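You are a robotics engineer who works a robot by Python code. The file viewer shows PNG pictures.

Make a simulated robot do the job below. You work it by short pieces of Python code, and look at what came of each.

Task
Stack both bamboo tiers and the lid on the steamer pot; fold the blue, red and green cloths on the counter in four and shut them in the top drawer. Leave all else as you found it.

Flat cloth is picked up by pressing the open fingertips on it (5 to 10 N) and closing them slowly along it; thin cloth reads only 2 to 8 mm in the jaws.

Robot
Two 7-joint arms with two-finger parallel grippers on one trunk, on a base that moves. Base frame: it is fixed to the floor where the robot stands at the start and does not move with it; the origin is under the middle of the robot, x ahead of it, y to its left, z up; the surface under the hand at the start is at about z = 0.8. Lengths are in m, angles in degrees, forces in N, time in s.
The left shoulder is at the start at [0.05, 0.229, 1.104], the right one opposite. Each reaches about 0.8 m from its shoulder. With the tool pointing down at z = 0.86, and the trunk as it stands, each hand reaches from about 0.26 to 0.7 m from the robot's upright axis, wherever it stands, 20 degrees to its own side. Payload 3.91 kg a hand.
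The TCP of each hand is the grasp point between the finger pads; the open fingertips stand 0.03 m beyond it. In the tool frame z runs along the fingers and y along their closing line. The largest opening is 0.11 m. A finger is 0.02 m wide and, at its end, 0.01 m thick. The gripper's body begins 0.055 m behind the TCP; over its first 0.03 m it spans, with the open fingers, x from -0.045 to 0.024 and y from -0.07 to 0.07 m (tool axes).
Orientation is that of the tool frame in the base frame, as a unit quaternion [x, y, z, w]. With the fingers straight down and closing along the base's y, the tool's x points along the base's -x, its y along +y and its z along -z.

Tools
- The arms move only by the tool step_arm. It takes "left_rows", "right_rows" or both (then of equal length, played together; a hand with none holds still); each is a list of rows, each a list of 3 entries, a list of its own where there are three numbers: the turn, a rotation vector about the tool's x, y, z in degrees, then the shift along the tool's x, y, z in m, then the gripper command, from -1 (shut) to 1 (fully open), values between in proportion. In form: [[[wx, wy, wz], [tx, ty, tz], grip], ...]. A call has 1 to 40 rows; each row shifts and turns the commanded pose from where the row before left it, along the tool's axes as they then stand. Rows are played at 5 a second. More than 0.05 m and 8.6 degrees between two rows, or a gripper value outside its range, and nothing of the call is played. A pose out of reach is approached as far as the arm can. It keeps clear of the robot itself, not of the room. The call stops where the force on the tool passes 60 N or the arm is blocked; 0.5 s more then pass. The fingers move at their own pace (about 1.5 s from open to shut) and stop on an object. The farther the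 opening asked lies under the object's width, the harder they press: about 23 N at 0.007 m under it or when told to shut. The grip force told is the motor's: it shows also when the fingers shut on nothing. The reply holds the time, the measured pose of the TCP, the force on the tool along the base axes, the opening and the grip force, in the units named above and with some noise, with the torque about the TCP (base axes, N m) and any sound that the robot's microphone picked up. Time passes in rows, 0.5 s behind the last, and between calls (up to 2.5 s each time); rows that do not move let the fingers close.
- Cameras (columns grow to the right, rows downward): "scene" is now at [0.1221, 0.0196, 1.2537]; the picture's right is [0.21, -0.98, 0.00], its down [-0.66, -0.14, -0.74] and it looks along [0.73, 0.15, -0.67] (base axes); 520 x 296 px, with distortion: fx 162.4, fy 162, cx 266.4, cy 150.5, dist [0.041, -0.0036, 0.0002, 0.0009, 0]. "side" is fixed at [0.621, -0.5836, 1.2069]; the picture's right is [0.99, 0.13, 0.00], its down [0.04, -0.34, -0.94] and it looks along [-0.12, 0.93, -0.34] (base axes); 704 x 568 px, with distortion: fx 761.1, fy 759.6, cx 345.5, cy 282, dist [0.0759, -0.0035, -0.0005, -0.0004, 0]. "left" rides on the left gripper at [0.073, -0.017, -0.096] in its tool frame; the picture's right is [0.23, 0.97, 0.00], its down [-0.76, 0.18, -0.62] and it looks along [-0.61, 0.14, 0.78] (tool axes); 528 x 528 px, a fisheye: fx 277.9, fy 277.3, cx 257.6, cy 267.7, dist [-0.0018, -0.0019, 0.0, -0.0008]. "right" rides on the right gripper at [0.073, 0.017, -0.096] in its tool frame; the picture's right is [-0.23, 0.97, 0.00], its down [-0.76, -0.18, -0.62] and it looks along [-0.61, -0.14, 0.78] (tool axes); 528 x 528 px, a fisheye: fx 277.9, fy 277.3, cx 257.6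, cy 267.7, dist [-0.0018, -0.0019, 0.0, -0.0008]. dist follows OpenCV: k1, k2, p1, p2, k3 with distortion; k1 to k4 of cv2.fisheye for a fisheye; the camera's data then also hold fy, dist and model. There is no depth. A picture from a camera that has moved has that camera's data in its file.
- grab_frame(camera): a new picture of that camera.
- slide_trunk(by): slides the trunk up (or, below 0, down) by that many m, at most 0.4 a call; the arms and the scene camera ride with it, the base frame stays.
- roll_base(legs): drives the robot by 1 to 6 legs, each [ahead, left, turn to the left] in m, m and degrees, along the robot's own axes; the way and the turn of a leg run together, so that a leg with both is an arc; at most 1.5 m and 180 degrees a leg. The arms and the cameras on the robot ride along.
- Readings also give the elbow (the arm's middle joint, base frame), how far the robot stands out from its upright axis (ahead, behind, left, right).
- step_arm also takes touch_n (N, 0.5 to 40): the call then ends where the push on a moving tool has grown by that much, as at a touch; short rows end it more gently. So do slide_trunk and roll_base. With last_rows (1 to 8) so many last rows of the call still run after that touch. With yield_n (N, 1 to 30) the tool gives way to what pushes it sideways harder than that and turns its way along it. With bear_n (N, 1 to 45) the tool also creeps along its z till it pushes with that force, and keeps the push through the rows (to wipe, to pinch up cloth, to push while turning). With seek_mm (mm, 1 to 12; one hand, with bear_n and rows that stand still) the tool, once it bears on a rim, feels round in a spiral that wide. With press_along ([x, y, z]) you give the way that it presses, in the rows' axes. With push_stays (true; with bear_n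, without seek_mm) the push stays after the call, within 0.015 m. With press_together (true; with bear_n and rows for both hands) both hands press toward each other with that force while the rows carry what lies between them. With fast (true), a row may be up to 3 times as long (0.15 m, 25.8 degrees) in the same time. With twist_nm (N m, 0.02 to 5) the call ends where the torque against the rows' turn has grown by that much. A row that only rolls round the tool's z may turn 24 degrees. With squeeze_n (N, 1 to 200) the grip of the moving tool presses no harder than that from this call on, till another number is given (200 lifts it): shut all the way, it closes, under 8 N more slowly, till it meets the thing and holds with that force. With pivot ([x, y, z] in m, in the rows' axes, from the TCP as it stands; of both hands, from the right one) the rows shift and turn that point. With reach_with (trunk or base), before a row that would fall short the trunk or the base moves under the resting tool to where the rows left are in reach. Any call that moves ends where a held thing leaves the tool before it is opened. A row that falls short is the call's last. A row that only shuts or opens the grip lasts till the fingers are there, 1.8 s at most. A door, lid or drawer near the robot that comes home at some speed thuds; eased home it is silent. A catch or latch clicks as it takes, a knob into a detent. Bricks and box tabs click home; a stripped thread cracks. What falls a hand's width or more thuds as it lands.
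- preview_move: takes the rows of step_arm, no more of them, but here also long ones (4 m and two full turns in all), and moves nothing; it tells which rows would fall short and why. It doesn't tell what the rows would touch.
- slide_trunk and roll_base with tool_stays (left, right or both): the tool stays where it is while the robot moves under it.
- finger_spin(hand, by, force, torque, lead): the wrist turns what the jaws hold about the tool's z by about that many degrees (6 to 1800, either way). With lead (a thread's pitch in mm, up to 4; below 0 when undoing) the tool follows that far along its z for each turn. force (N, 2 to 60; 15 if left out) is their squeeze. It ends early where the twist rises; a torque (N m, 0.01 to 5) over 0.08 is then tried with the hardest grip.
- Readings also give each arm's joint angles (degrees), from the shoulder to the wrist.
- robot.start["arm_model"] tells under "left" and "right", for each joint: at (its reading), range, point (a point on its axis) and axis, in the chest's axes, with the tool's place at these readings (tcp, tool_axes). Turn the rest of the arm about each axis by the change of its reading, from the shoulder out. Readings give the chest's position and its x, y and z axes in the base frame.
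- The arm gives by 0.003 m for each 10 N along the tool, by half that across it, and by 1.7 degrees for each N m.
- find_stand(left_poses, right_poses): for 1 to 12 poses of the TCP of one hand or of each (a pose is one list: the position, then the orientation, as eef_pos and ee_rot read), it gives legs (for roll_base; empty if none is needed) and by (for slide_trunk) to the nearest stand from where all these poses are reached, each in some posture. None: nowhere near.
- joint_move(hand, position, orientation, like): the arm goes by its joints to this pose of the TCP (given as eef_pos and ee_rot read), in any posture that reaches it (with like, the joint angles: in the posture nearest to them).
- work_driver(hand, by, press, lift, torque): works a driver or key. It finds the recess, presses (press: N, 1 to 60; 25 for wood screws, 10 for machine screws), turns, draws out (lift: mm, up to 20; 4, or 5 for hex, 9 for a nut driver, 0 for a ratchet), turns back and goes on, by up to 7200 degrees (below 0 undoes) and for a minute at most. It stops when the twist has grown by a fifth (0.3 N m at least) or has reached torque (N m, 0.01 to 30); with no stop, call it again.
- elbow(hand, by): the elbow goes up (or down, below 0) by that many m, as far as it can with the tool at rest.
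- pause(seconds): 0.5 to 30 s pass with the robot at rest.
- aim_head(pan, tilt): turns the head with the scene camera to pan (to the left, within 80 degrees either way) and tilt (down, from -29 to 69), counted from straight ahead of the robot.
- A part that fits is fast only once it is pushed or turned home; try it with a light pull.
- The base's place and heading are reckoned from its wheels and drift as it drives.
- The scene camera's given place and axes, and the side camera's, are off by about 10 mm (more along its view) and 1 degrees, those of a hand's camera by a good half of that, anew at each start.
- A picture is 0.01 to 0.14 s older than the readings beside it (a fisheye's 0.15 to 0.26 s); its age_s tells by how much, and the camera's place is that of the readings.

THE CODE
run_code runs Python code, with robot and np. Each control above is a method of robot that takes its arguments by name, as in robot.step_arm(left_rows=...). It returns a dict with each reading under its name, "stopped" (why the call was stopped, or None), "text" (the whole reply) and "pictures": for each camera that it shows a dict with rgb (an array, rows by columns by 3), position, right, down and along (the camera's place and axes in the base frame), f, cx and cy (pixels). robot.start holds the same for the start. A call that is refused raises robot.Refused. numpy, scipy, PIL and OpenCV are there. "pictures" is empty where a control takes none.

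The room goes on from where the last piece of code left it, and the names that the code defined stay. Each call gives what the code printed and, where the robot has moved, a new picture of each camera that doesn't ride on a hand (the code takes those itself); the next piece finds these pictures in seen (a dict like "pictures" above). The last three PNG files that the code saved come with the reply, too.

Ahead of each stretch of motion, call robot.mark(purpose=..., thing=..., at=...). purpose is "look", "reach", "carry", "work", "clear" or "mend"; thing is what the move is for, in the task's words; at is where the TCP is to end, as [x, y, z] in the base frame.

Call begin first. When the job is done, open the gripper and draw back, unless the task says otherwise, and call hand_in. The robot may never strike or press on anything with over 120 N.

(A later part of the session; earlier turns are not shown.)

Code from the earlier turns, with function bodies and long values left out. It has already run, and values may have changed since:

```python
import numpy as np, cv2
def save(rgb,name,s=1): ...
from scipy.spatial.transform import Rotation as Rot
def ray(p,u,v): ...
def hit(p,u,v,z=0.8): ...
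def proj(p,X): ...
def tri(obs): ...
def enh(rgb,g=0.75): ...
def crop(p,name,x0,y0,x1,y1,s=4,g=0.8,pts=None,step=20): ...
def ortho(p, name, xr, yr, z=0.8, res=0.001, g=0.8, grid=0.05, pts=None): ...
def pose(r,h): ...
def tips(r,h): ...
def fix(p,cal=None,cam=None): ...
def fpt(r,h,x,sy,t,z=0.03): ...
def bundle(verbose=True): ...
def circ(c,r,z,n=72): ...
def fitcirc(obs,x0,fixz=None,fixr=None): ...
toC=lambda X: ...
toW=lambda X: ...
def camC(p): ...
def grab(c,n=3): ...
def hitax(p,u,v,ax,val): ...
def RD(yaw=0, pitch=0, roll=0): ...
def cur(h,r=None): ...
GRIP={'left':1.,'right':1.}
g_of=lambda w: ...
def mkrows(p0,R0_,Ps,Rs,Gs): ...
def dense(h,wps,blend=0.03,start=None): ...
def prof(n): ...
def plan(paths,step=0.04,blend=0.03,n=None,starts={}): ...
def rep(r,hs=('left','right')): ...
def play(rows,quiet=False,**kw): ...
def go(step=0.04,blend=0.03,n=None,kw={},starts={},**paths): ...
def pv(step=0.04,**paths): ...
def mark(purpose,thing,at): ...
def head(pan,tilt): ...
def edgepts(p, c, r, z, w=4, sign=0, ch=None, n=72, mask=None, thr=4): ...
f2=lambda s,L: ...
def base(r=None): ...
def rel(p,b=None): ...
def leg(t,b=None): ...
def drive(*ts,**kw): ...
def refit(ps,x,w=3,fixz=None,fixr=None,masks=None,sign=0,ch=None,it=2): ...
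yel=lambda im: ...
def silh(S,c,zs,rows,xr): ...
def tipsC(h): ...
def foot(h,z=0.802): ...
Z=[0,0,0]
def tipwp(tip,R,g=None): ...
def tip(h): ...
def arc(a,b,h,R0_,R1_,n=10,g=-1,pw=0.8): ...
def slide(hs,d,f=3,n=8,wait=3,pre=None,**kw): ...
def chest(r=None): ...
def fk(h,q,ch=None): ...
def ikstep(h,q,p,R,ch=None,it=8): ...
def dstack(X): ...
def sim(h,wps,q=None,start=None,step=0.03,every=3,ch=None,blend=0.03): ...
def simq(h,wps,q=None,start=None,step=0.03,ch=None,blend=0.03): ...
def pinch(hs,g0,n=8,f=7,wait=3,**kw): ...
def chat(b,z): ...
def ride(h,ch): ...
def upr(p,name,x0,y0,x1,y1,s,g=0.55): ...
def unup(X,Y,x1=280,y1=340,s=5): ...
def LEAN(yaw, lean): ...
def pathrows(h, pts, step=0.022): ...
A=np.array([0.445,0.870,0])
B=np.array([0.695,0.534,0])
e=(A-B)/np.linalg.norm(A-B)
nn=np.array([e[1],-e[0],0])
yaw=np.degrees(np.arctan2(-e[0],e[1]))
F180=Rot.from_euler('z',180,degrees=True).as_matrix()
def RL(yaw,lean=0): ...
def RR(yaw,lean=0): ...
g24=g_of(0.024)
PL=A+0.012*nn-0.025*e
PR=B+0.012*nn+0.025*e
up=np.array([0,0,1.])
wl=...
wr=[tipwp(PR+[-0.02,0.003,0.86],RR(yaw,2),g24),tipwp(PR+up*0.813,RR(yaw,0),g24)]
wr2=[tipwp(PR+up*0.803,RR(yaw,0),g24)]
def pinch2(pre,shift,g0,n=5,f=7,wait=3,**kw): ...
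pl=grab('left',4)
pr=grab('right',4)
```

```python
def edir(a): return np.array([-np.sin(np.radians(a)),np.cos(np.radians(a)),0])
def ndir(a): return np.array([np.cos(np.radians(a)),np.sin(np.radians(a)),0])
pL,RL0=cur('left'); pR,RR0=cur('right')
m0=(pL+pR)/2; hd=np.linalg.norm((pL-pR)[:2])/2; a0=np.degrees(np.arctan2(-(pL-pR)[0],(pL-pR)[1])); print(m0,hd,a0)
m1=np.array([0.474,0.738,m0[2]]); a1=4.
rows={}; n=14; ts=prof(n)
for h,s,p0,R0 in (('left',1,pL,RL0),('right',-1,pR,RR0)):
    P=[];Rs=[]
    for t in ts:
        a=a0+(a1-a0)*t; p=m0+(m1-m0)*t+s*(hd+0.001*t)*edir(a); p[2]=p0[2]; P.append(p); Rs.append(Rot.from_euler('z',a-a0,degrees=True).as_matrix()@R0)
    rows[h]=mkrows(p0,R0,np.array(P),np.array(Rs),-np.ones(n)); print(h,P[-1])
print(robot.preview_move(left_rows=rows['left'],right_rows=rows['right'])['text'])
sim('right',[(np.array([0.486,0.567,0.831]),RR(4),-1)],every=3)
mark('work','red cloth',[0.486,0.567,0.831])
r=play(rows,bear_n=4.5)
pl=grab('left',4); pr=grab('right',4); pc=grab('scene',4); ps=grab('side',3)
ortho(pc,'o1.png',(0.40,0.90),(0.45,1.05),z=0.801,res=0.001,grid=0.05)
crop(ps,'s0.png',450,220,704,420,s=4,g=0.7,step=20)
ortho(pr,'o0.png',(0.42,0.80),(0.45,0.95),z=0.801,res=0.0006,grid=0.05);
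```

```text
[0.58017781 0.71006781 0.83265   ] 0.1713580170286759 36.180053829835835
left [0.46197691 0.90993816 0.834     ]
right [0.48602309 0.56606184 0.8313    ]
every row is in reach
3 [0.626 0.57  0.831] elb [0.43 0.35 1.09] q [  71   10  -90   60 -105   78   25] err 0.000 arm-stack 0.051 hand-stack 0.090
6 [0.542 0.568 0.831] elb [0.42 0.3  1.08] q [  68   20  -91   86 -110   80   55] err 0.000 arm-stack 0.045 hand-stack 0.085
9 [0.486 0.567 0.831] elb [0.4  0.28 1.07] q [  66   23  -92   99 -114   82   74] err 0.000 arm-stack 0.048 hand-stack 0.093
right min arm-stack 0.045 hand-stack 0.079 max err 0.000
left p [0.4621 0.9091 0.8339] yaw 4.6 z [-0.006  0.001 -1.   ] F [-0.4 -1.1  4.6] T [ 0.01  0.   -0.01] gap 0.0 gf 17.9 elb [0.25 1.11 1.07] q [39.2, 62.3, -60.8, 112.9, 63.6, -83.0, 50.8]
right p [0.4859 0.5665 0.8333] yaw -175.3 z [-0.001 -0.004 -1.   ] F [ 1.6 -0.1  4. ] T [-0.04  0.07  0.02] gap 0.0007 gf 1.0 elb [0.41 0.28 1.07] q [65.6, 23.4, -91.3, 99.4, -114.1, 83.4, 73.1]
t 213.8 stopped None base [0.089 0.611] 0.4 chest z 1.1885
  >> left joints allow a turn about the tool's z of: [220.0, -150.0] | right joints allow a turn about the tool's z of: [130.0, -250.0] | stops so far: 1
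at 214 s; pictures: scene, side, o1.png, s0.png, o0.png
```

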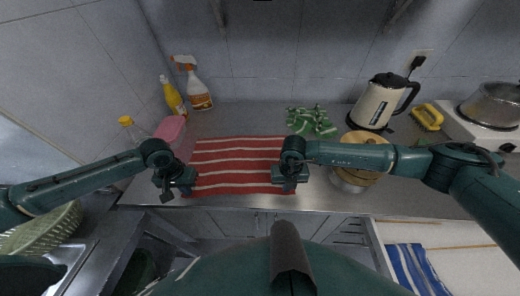

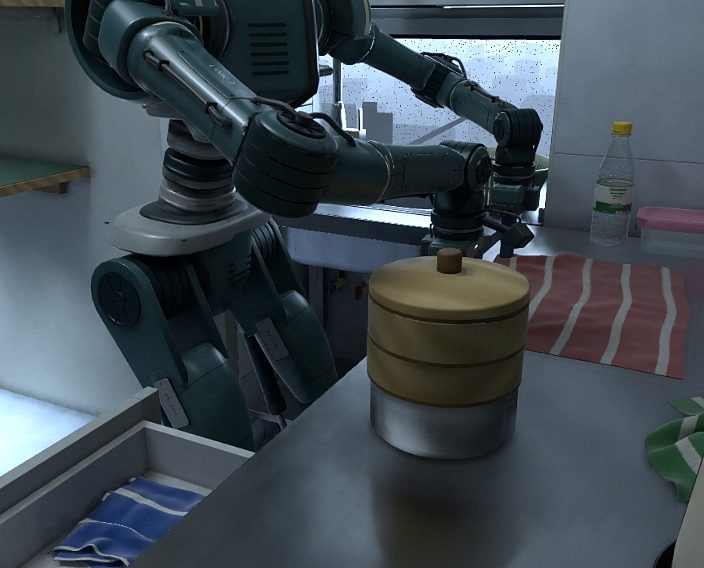

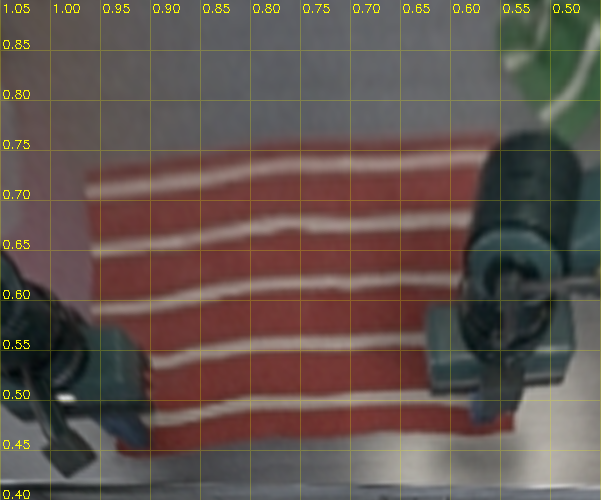

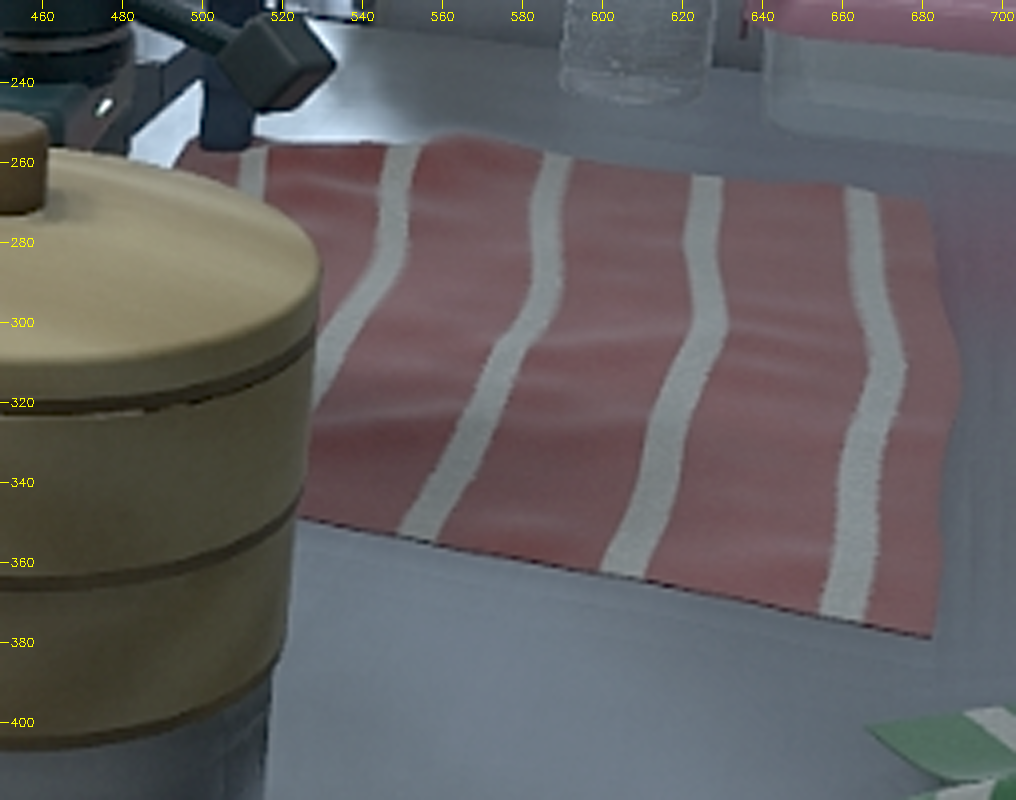

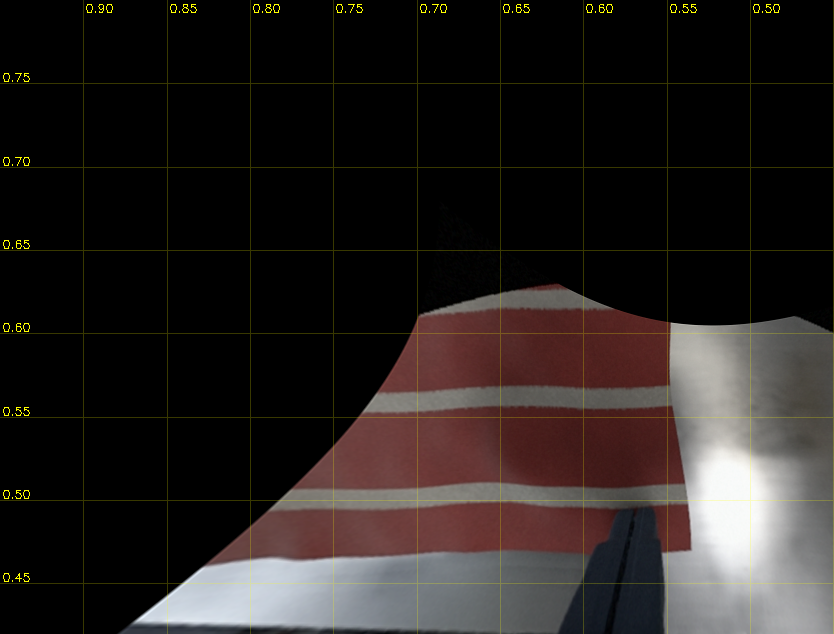

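```python
g6=g_of(0.062)
ML=np.array([0.589,0.942,0]); MR=np.array([0.618,0.563,0]); ya=4.3
wl=[(cur('left')[0]+[0.004,0,0.02],RL(12),g_of(0.01)),tipwp(ML+[-0.03,-0.005,0.835],RL(ya+80),g6),tipwp(ML+up*0.818,RL(ya+90),g6)]
wr=[(cur('right')[0]+[0.004,0,0.02],RR(12),g_of(0.01)),tipwp(MR+[-0.03,0.0,0.835],RR(ya+80),g6),tipwp(MR+up*0.816,RR(ya+90),g6)]
pv(left=wl,right=wr,step=0.035); sim('right',wr,every=4); sim('left',wl,every=4)
mark('reach','red cloth',MR+up*0.846)
r=go(left=wl,right=wr,step=0.035,blend=0.015)
pl=grab('left',4); pr=grab('right',4); pc=grab('scene',4); ps=grab('side',3)
ortho(pl,'o1.png',(0.42,0.78),(0.80,1.0),z=0.801,res=0.0004,grid=0.02,pts=foot('left'))
ortho(pr,'o0.png',(0.44,0.80),(0.50,0.70),z=0.801,res=0.0004,grid=0.02,pts=foot('right'));
```

```text
17 rows: every row is in reach
4 [0.501 0.566 0.855] elb [0.41 0.28 1.08] q [  69   23  -91   98 -110   84   56] err 0.000 arm-stack 0.061 hand-stack 0.090
8 [0.53  0.565 0.858] elb [0.42 0.29 1.1 ] q [  72   22  -92   92 -107   82   30] err 0.000 arm-stack 0.064 hand-stack 0.073
12 [0.559 0.564 0.861] elb [0.43 0.3  1.11] q [  74   20  -93   85 -104   81    4] err 0.000 arm-stack 0.068 hand-stack 0.089
16 [0.589 0.563 0.863] elb [0.43 0.31 1.11] q [  76   17  -94   77 -102   79  -22] err 0.000 arm-stack 0.071 hand-stack 0.094
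19 [0.618 0.563 0.846] elb [0.43 0.34 1.11] q [  75   13  -94   66 -101   77  -39] err 0.000 arm-stack 0.062 hand-stack 0.099
right min arm-stack 0.051 hand-stack 0.073 max err 0.000
4 [0.477 0.912 0.855] elb [0.25 1.11 1.07] q [ 41  62 -58 112  66 -86  65] err 0.000 arm-stack 0.459 hand-stack 0.434
8 [0.504 0.92  0.858] elb [0.26 1.1  1.07] q [ 42  59 -55 106  66 -88  82] err 0.000 arm-stack 0.465 hand-stack 0.435
12 [0.531 0.929 0.862] elb [0.28 1.09 1.06] q [ 43  55 -53  99  65 -90  98] err 0.000 arm-stack 0.472 hand-stack 0.422
16 [0.56  0.937 0.863] elb [0.29 1.08 1.05] q [ 45  51 -51  92  64 -92 115] err 0.000 arm-stack 0.480 hand-stack 0.430
19 [0.589 0.942 0.848] elb [0.31 1.06 1.04] q [ 47  46 -51  82  61 -91 120] err 0.000 arm-stack 0.483 hand-stack 0.435
left min arm-stack 0.455 hand-stack 0.422 max err 0.000
left p [0.5886 0.9422 0.8453] yaw 94.1 z [-0.003  0.002 -1.   ] F [0.4 0.  0.1] T [0.01 0.04 0.  ] gap 0.0603 gf 0.1 elb [0.31 1.06 1.04] q [46.5, 45.8, -50.5, 82.1, 60.8, -91.1, 119.8]
right p [0.6166 0.563  0.8434] yaw -86.0 z [-0.003  0.002 -1.   ] F [0.1 0.  0.2] T [-0.02  0.02  0.02] gap 0.0607 gf 0.1 elb [0.43 0.34 1.1 ] q [74.2, 13.3, -93.7, 66.3, -101.0, 77.3, -39.2]
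t 217.7 stopped None base [0.089 0.611] 0.4 chest z 1.1879
  >> left joints allow a turn about the tool's z of: [290.0, -120.0] | right joints allow a turn about the tool's z of: [210.0, -130.0] | stops so far: 1
at 218 s; pictures: scene, side, o1.png, o0.png
```

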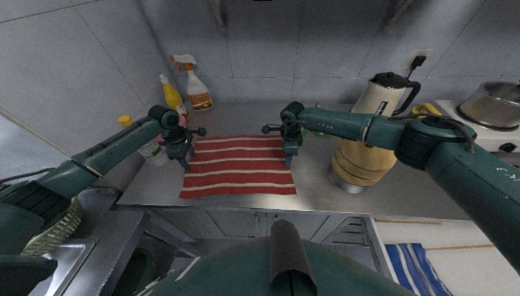

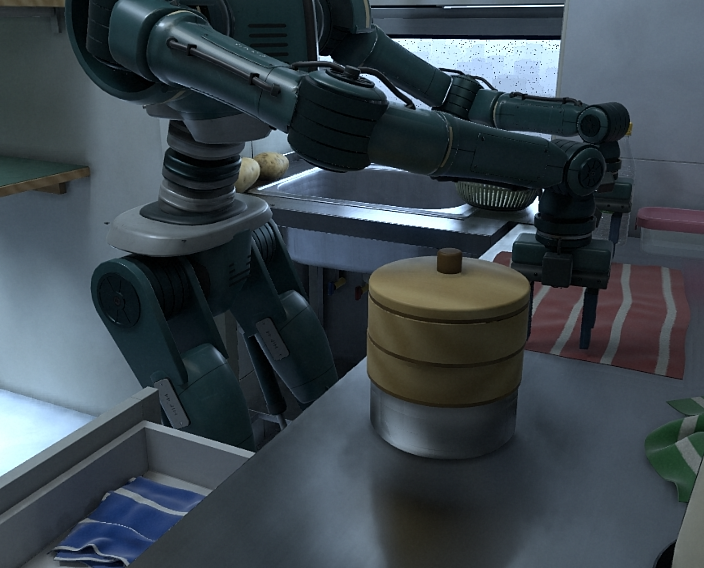

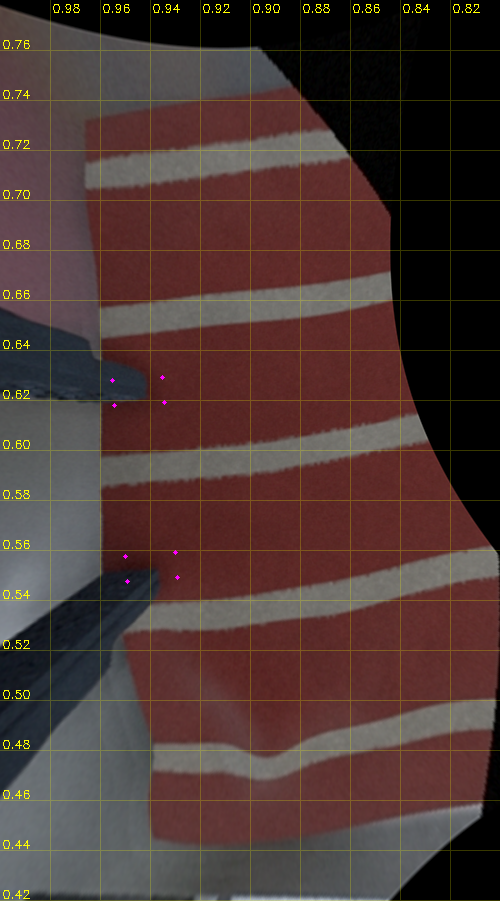

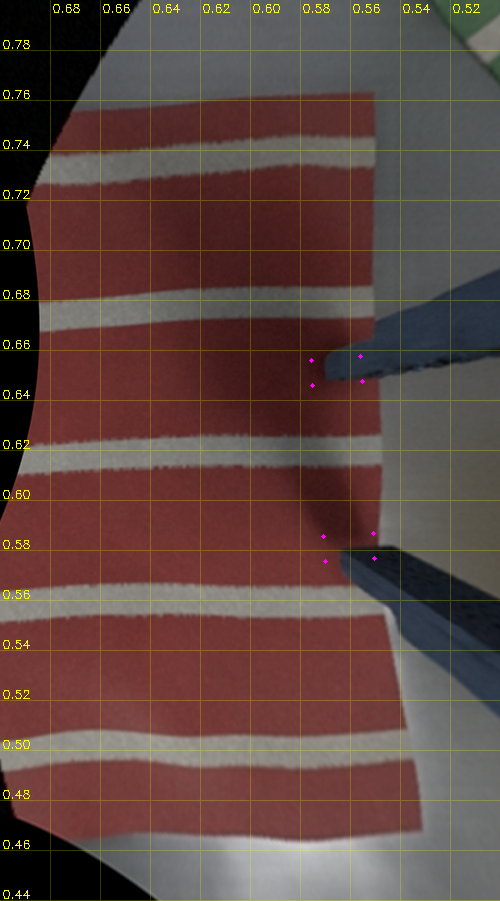

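```python
mark('reach','red cloth',MR+up*0.832)
r=pinch2({'left':-0.008*up,'right':-0.008*up},{},0.062,n=6,wait=3)
pl=grab('left',4); pr=grab('right',4); ps=grab('side',3)
crop(pl,'l0.png',60,40,460,340,s=2.2,g=0.7,step=40)
crop(pr,'r0.png',60,40,460,340,s=2.2,g=0.7,step=40)
crop(ps,'s0.png',450,220,704,420,s=4,g=0.7,step=20)
```

```text
left p [0.5886 0.9427 0.8342] yaw 94.3 z [ 0.005  0.004 -1.   ] F [-1.1 -0.2  7. ] T [ 0.01  0.08 -0.01] gap 0.003 gf 6.1 elb [0.31 1.05 1.04] q [45.5, 45.3, -50.6, 81.1, 59.8, -89.4, 119.4]
right p [0.6167 0.5633 0.8329] yaw -85.7 z [-0.003  0.002 -1.   ] F [-0.2 -0.3  7.6] T [-0.07  0.13  0.01] gap 0.003 gf 6.1 elb [0.43 0.34 1.1 ] q [73.2, 12.5, -94.0, 64.4, -101.4, 76.2, -40.3]
t 226.6 stopped None base [0.089 0.611] 0.4 chest z 1.1877
  >> left joints allow a turn about the tool's z of: [290.0, -120.0] | right joints allow a turn about the tool's z of: [230.0, -130.0] | stops so far: 1
at 227 s; pictures: scene, side, l0.png, r0.png, s0.png
```

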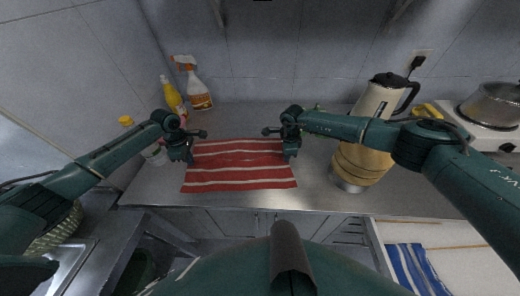

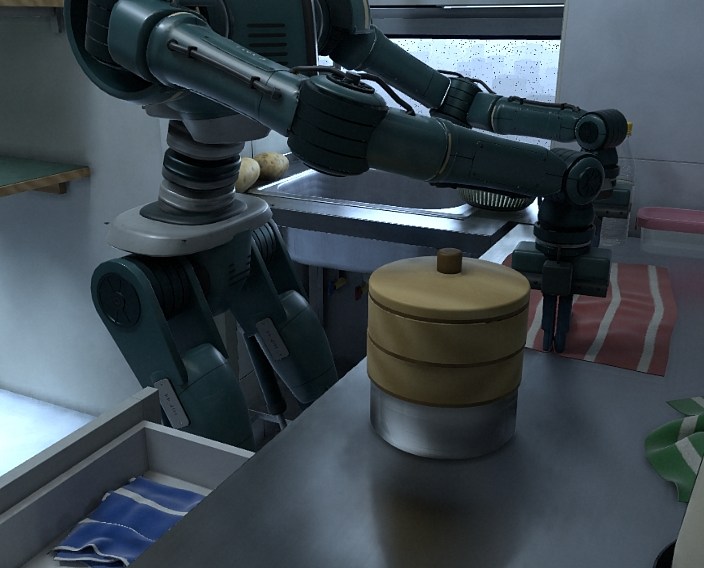

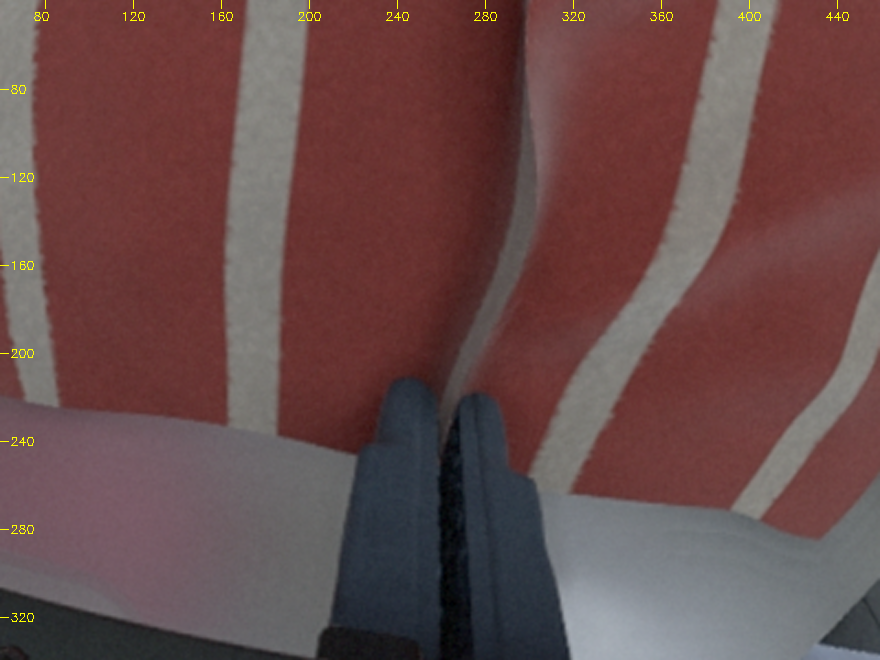

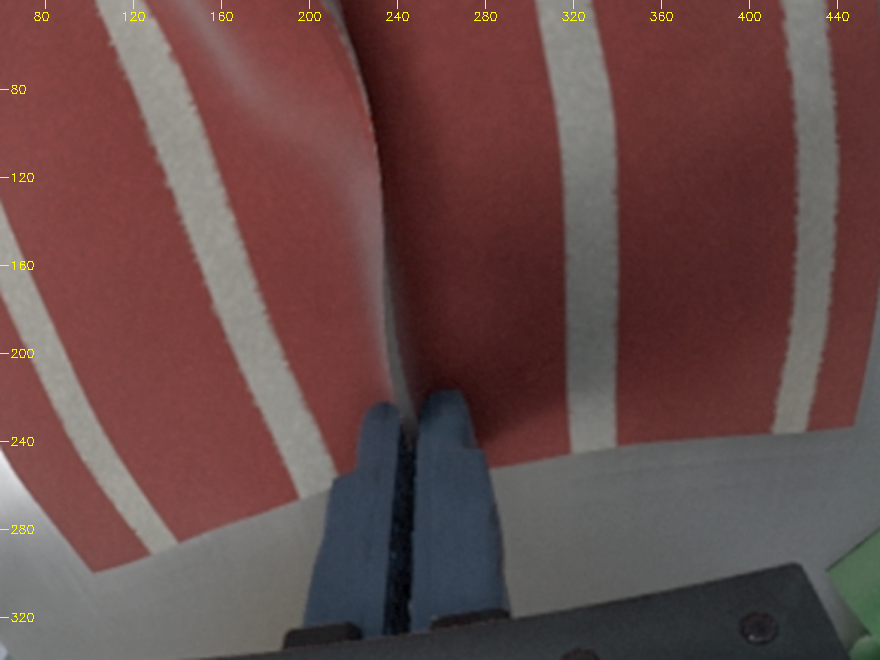

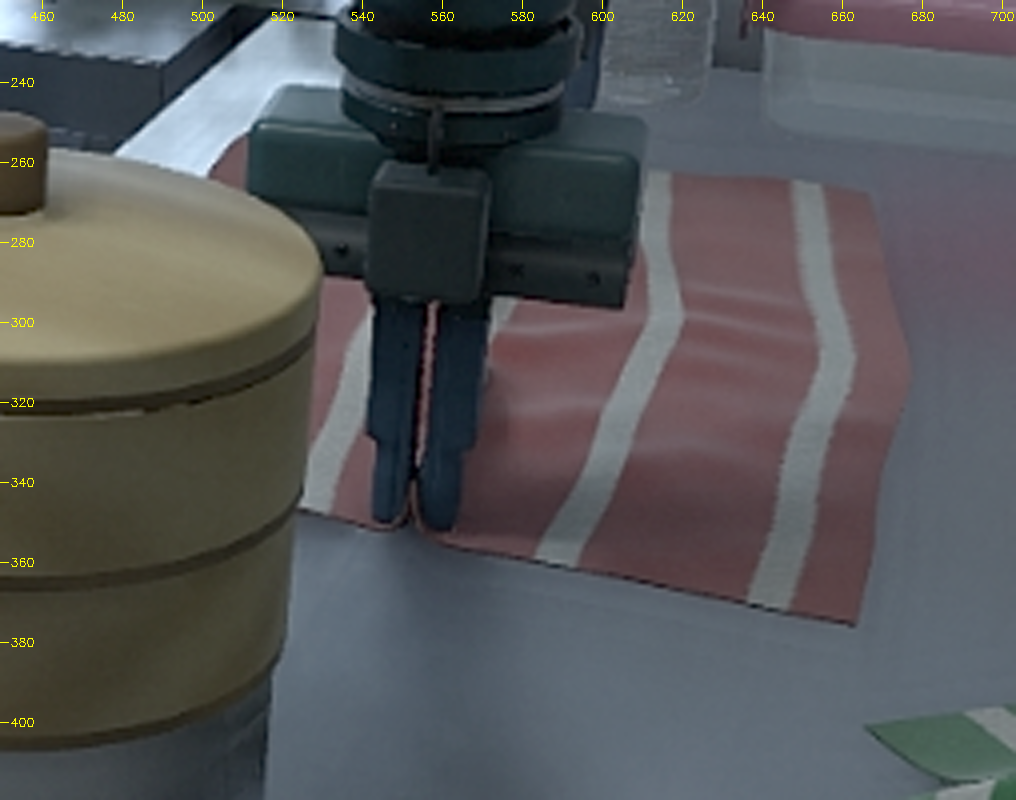

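```python
def pairwp(mid,a,hd,pitch=0,g=-1):
    mid=np.array(mid,float); Rz=Rot.from_euler('z',a,degrees=True).as_matrix()
    return (tipwp(mid+hd*edir(a),Rz@RD(90,pitch),g), tipwp(mid-hd*edir(a),Rz@RD(-90,pitch),g))
tl,tr=tip('left'),tip('right'); hd0=np.linalg.norm((tl-tr)[:2])/2; print(tl,tr,hd0)
W=[pairwp([0.606,0.754,0.85],4.2,hd0+0.001),pairwp([0.635,0.755,0.94],3,hd0+0.0025)]
wl=[w[0] for w in W]; wr=[w[1] for w in W]
pv(left=wl,right=wr,step=0.02); sim('right',wr,every=0)
mark('work','red cloth',wr[-1][0])
r=go(left=wl,right=wr,step=0.02,blend=0.03)
pl=grab('left',4); pr=grab('right',4); ps=grab('side',3); pc=grab('scene',4)
crop(pl,'l0.png',0,0,528,360,s=2,g=0.7,step=40)
crop(pr,'r0.png',0,0,528,360,s=2,g=0.7,step=40)
crop(ps,'s0.png',450,160,704,420,s=4,g=0.7,step=20)
```

```text
[0.58876572 0.94281928 0.8042006 ] [0.61662706 0.56336821 0.80290024] 0.1902362826796439
10 rows: every row is in reach
right min arm-stack 0.059 hand-stack 0.099 max err 0.000
left p [0.6251 0.9469 0.9661] yaw 93.2 z [-0.008  0.003 -1.   ] F [-0.  -0.4  0. ] T [ 0.06 -0.02  0.  ] gap 0.003 gf 5.9 elb [0.35 1.04 1.08] q [60.7, 42.7, -46.7, 77.7, 63.6, -106.2, 116.3]
right p [0.6449 0.5619 0.9662] yaw -87.1 z [ 0.003 -0.002 -1.   ] F [ 0.4  0.4 -0.4] T [-0.05  0.06  0.01] gap 0.003 gf 6.3 elb [0.45 0.34 1.16] q [85.5, 12.8, -88.3, 65.0, -94.5, 88.7, -40.7]
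t 229.0 stopped None base [0.089 0.611] 0.4 chest z 1.1878
  >> left joints allow a turn about the tool's z of: [290.0, -60.0] | right joints allow a turn about the tool's z of: [210.0, -130.0] | stops so far: 1
at 230 s; pictures: scene, side, l0.png, r0.png, s0.png
```

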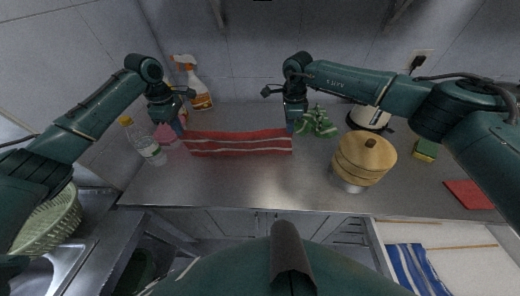

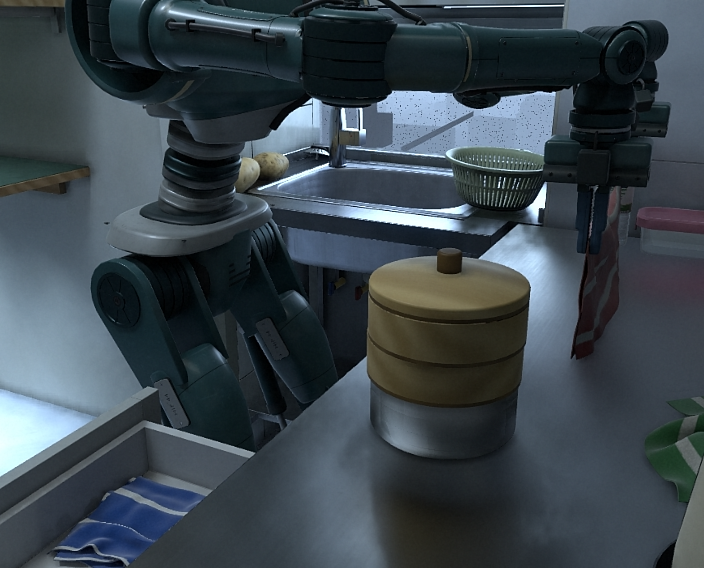

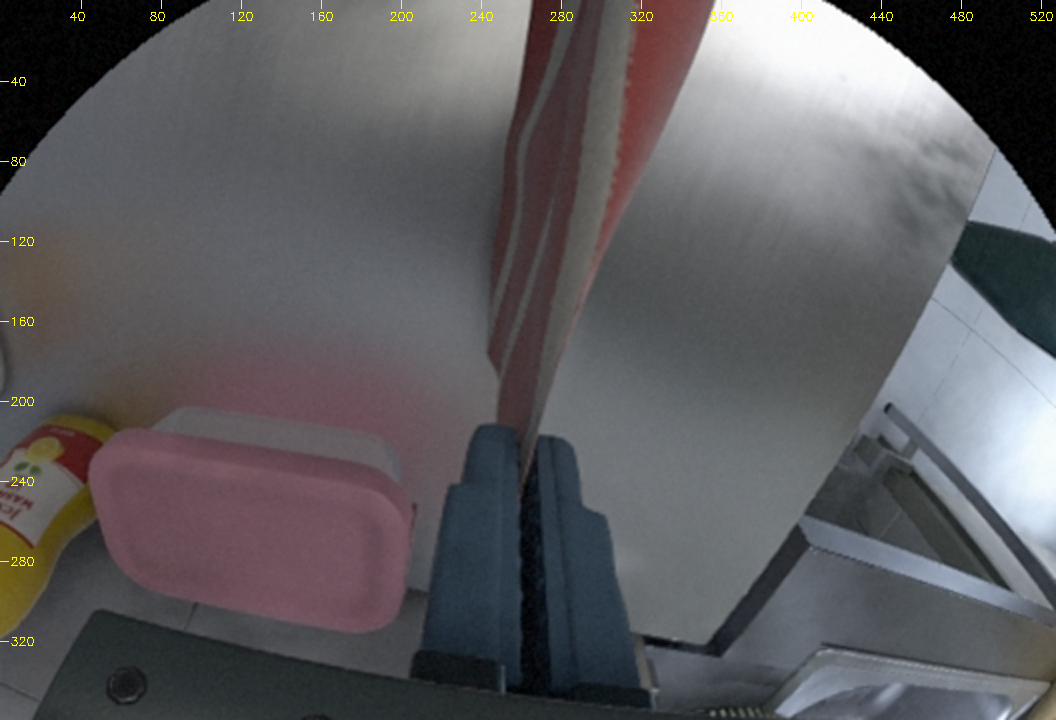

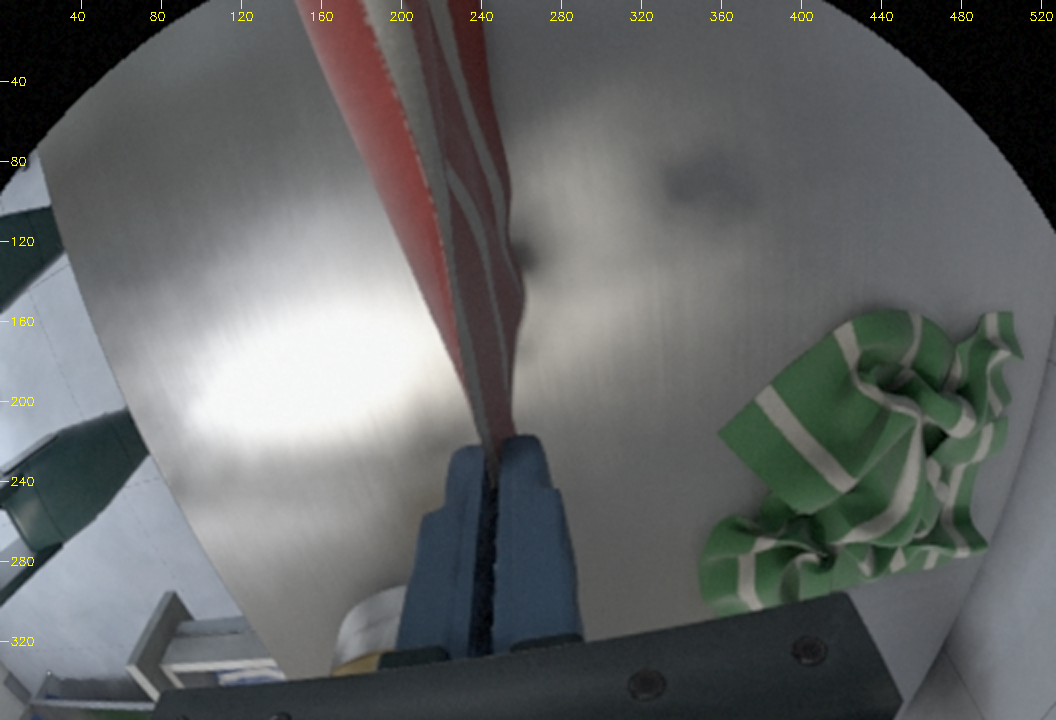

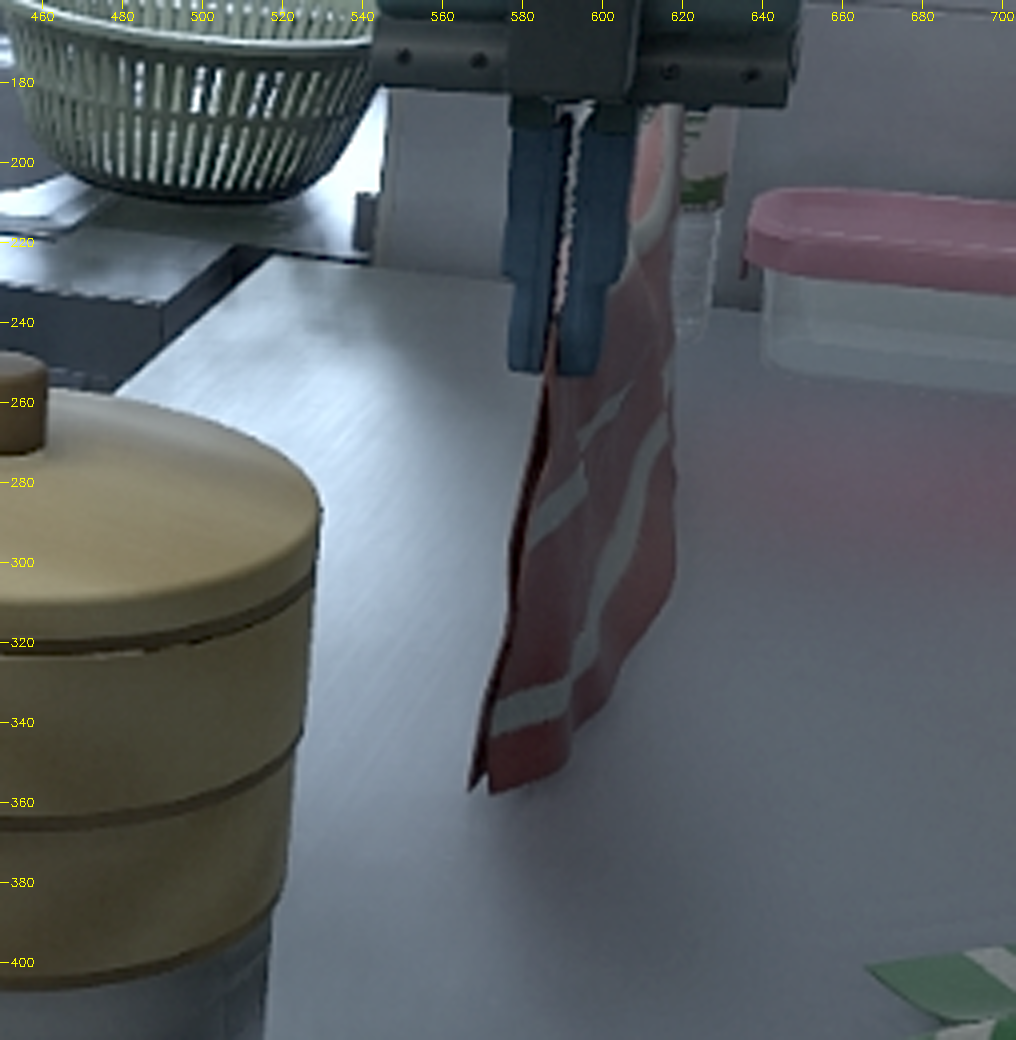

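```python
pr_green=grab('right',8)
hd1=hd0+0.0025
W=[pairwp([0.605,0.755,0.921],2.5,hd1,8),pairwp([0.565,0.755,0.893],2,hd1,20),pairwp([0.515,0.755,0.846],1,hd1,37),pairwp([0.476,0.755,0.815],0.5,hd1,48)]
wl=[w[0] for w in W]; wr=[w[1] for w in W]
pv(left=wl,right=wr,step=0.02); sim('right',wr,every=3); sim('left',wl,every=3);
```

```text
16 rows: every row is in reach
3 [0.598 0.562 0.944] elb [0.43 0.29 1.16] q [  84   22  -92   89 -106   81  -23] err 0.000 arm-stack 0.121 hand-stack 0.098
6 [0.537 0.562 0.901] elb [0.42 0.27 1.13] q [  80   26 -101  112 -132   78    1] err 0.000 arm-stack 0.099 hand-stack 0.092
9 [0.477 0.562 0.852] elb [0.41 0.28 1.08] q [  70   23 -113  121 -163   89   22] err 0.000 arm-stack 0.071 hand-stack 0.117
11 [0.455 0.562 0.835] elb [0.44 0.34 1.13] q [  81   11 -133  121 -163   90   44] err 0.000 arm-stack 0.092 hand-stack 0.128
right min arm-stack 0.071 hand-stack 0.091 max err 0.000
3 [0.588 0.947 0.947] elb [0.3  1.08 1.07] q [ 49  53 -43  97  63 -96 123] err 0.000 arm-stack 0.508 hand-stack 0.448
6 [0.536 0.947 0.91 ] elb [0.22 1.12 1.08] q [ 30  67 -41 117  53 -74 134] err 0.000 arm-stack 0.501 hand-stack 0.446
9 [0.488 0.947 0.866] elb [0.17 1.14 1.11] q [ 10  77 -42 127  23 -52 156] err 0.000 arm-stack 0.510 hand-stack 0.452
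12 [0.452 0.948 0.835] elb [0.12 1.14 1.09] q [-23  73 -23 128  -6 -45 169] err 0.000 arm-stack 0.527 hand-stack 0.464
left min arm-stack 0.501 hand-stack 0.446 max err 0.000
at 231 s; pictures: scene, side
```

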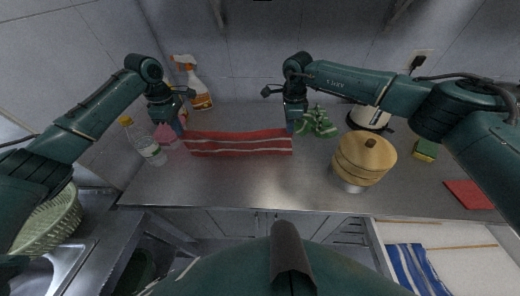

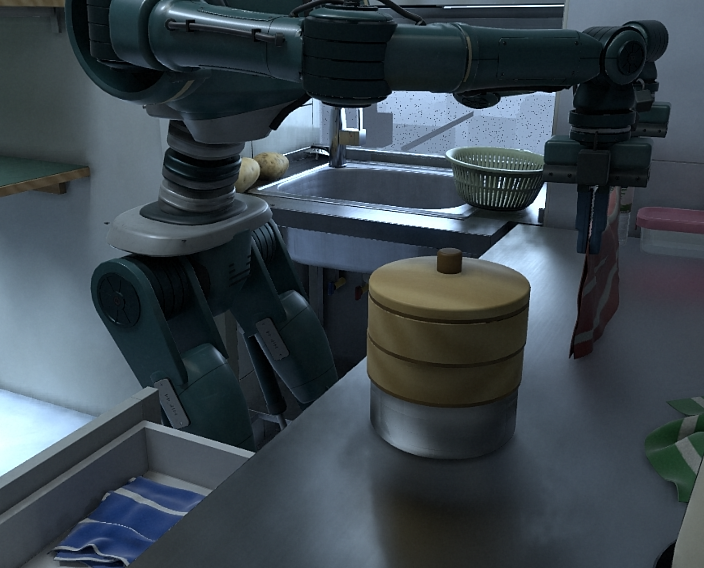

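```python
W=[pairwp([0.605,0.755,0.921],2.5,hd1,7),pairwp([0.565,0.755,0.893],2,hd1,16),pairwp([0.52,0.755,0.848],1,hd1,28),pairwp([0.483,0.755,0.815],0.5,hd1,36)]
wl=[w[0] for w in W]; wr=[w[1] for w in W]
Wx=pairwp([0.445,0.755,0.822],0.5,hd1,34)
pv(left=wl+[Wx[0]],right=wr+[Wx[1]],step=0.02); sim('right',wr+[Wx[1]],every=3); sim('left',wl+[Wx[0]],every=3)
mark('work','red cloth',wr[-1][0])
r=go(left=wl,right=wr,step=0.02,blend=0.03)
pl=grab('left',4); pr=grab('right',4); ps=grab('side',3); pc=grab('scene',4)
crop(pl,'l0.png',0,0,528,360,s=2,g=0.7,step=40)
crop(pr,'r0.png',0,0,528,360,s=2,g=0.7,step=40)
crop(ps,'s0.png',450,160,704,420,s=4,g=0.7,step=20)
```

```text
15 rows: every row is in reach
3 [0.594 0.562 0.941] elb [0.43 0.29 1.15] q [  84   22  -92   90 -105   81  -23] err 0.000 arm-stack 0.119 hand-stack 0.097
6 [0.526 0.562 0.889] elb [0.42 0.27 1.13] q [  78   26 -102  112 -131   79    2] err 0.000 arm-stack 0.093 hand-stack 0.094
9 [0.457 0.562 0.844] elb [0.41 0.28 1.08] q [  70   24 -112  122 -156   87   21] err 0.000 arm-stack 0.070 hand-stack 0.120
11 [0.43  0.562 0.847] elb [0.41 0.28 1.08] q [  69   23 -112  126 -156   91   23] err 0.000 arm-stack 0.066 hand-stack 0.130
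right min arm-stack 0.066 hand-stack 0.091 max err 0.000
3 [0.581 0.947 0.943] elb [0.29 1.09 1.07] q [ 48  54 -43  99  63 -95 124] err 0.000 arm-stack 0.507 hand-stack 0.447
6 [0.518 0.947 0.89 ] elb [0.2  1.13 1.08] q [ 25  69 -41 120  50 -70 136] err 0.000 arm-stack 0.500 hand-stack 0.445
9 [0.453 0.948 0.844] elb [0.16 1.15 1.12] q [  4  80 -44 129  19 -50 161] err 0.000 arm-stack 0.518 hand-stack 0.459
11 [0.427 0.948 0.847] elb [0.15 1.15 1.15] q [  1  85 -45 133  16 -49 166] err 0.000 arm-stack 0.526 hand-stack 0.465
left min arm-stack 0.500 hand-stack 0.445 max err 0.000
left p [0.4645 0.9483 0.8389] yaw 90.5 z [ 0.587 -0.005 -0.81 ] F [-0.2 -0.1 -0.3] T [ 0.02 -0.02 -0.01] gap 0.003 gf 5.9 elb [0.16 1.14 1.11] q [6.4, 78.4, -45.3, 126.8, 19.6, -48.6, 158.8]
right p [0.4674 0.5628 0.8401] yaw -89.4 z [ 0.584  0.003 -0.812] F [1.2 1.2 0.2] T [-0.11  0.13 -0.08] gap 0.003 gf 6.5 elb [0.41 0.28 1.08] q [69.1, 23.9, -110.8, 119.8, -156.7, 86.2, 18.7]
t 233.7 stopped None base [0.089 0.611] 0.4 chest z 1.1885
  >> left joints allow a turn about the tool's z of: [340.0, -100.0] | right joints allow a turn about the tool's z of: [160.0, -230.0] | stops so far: 1
at 234 s; pictures: scene, side, l0.png, r0.png, s0.png
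```

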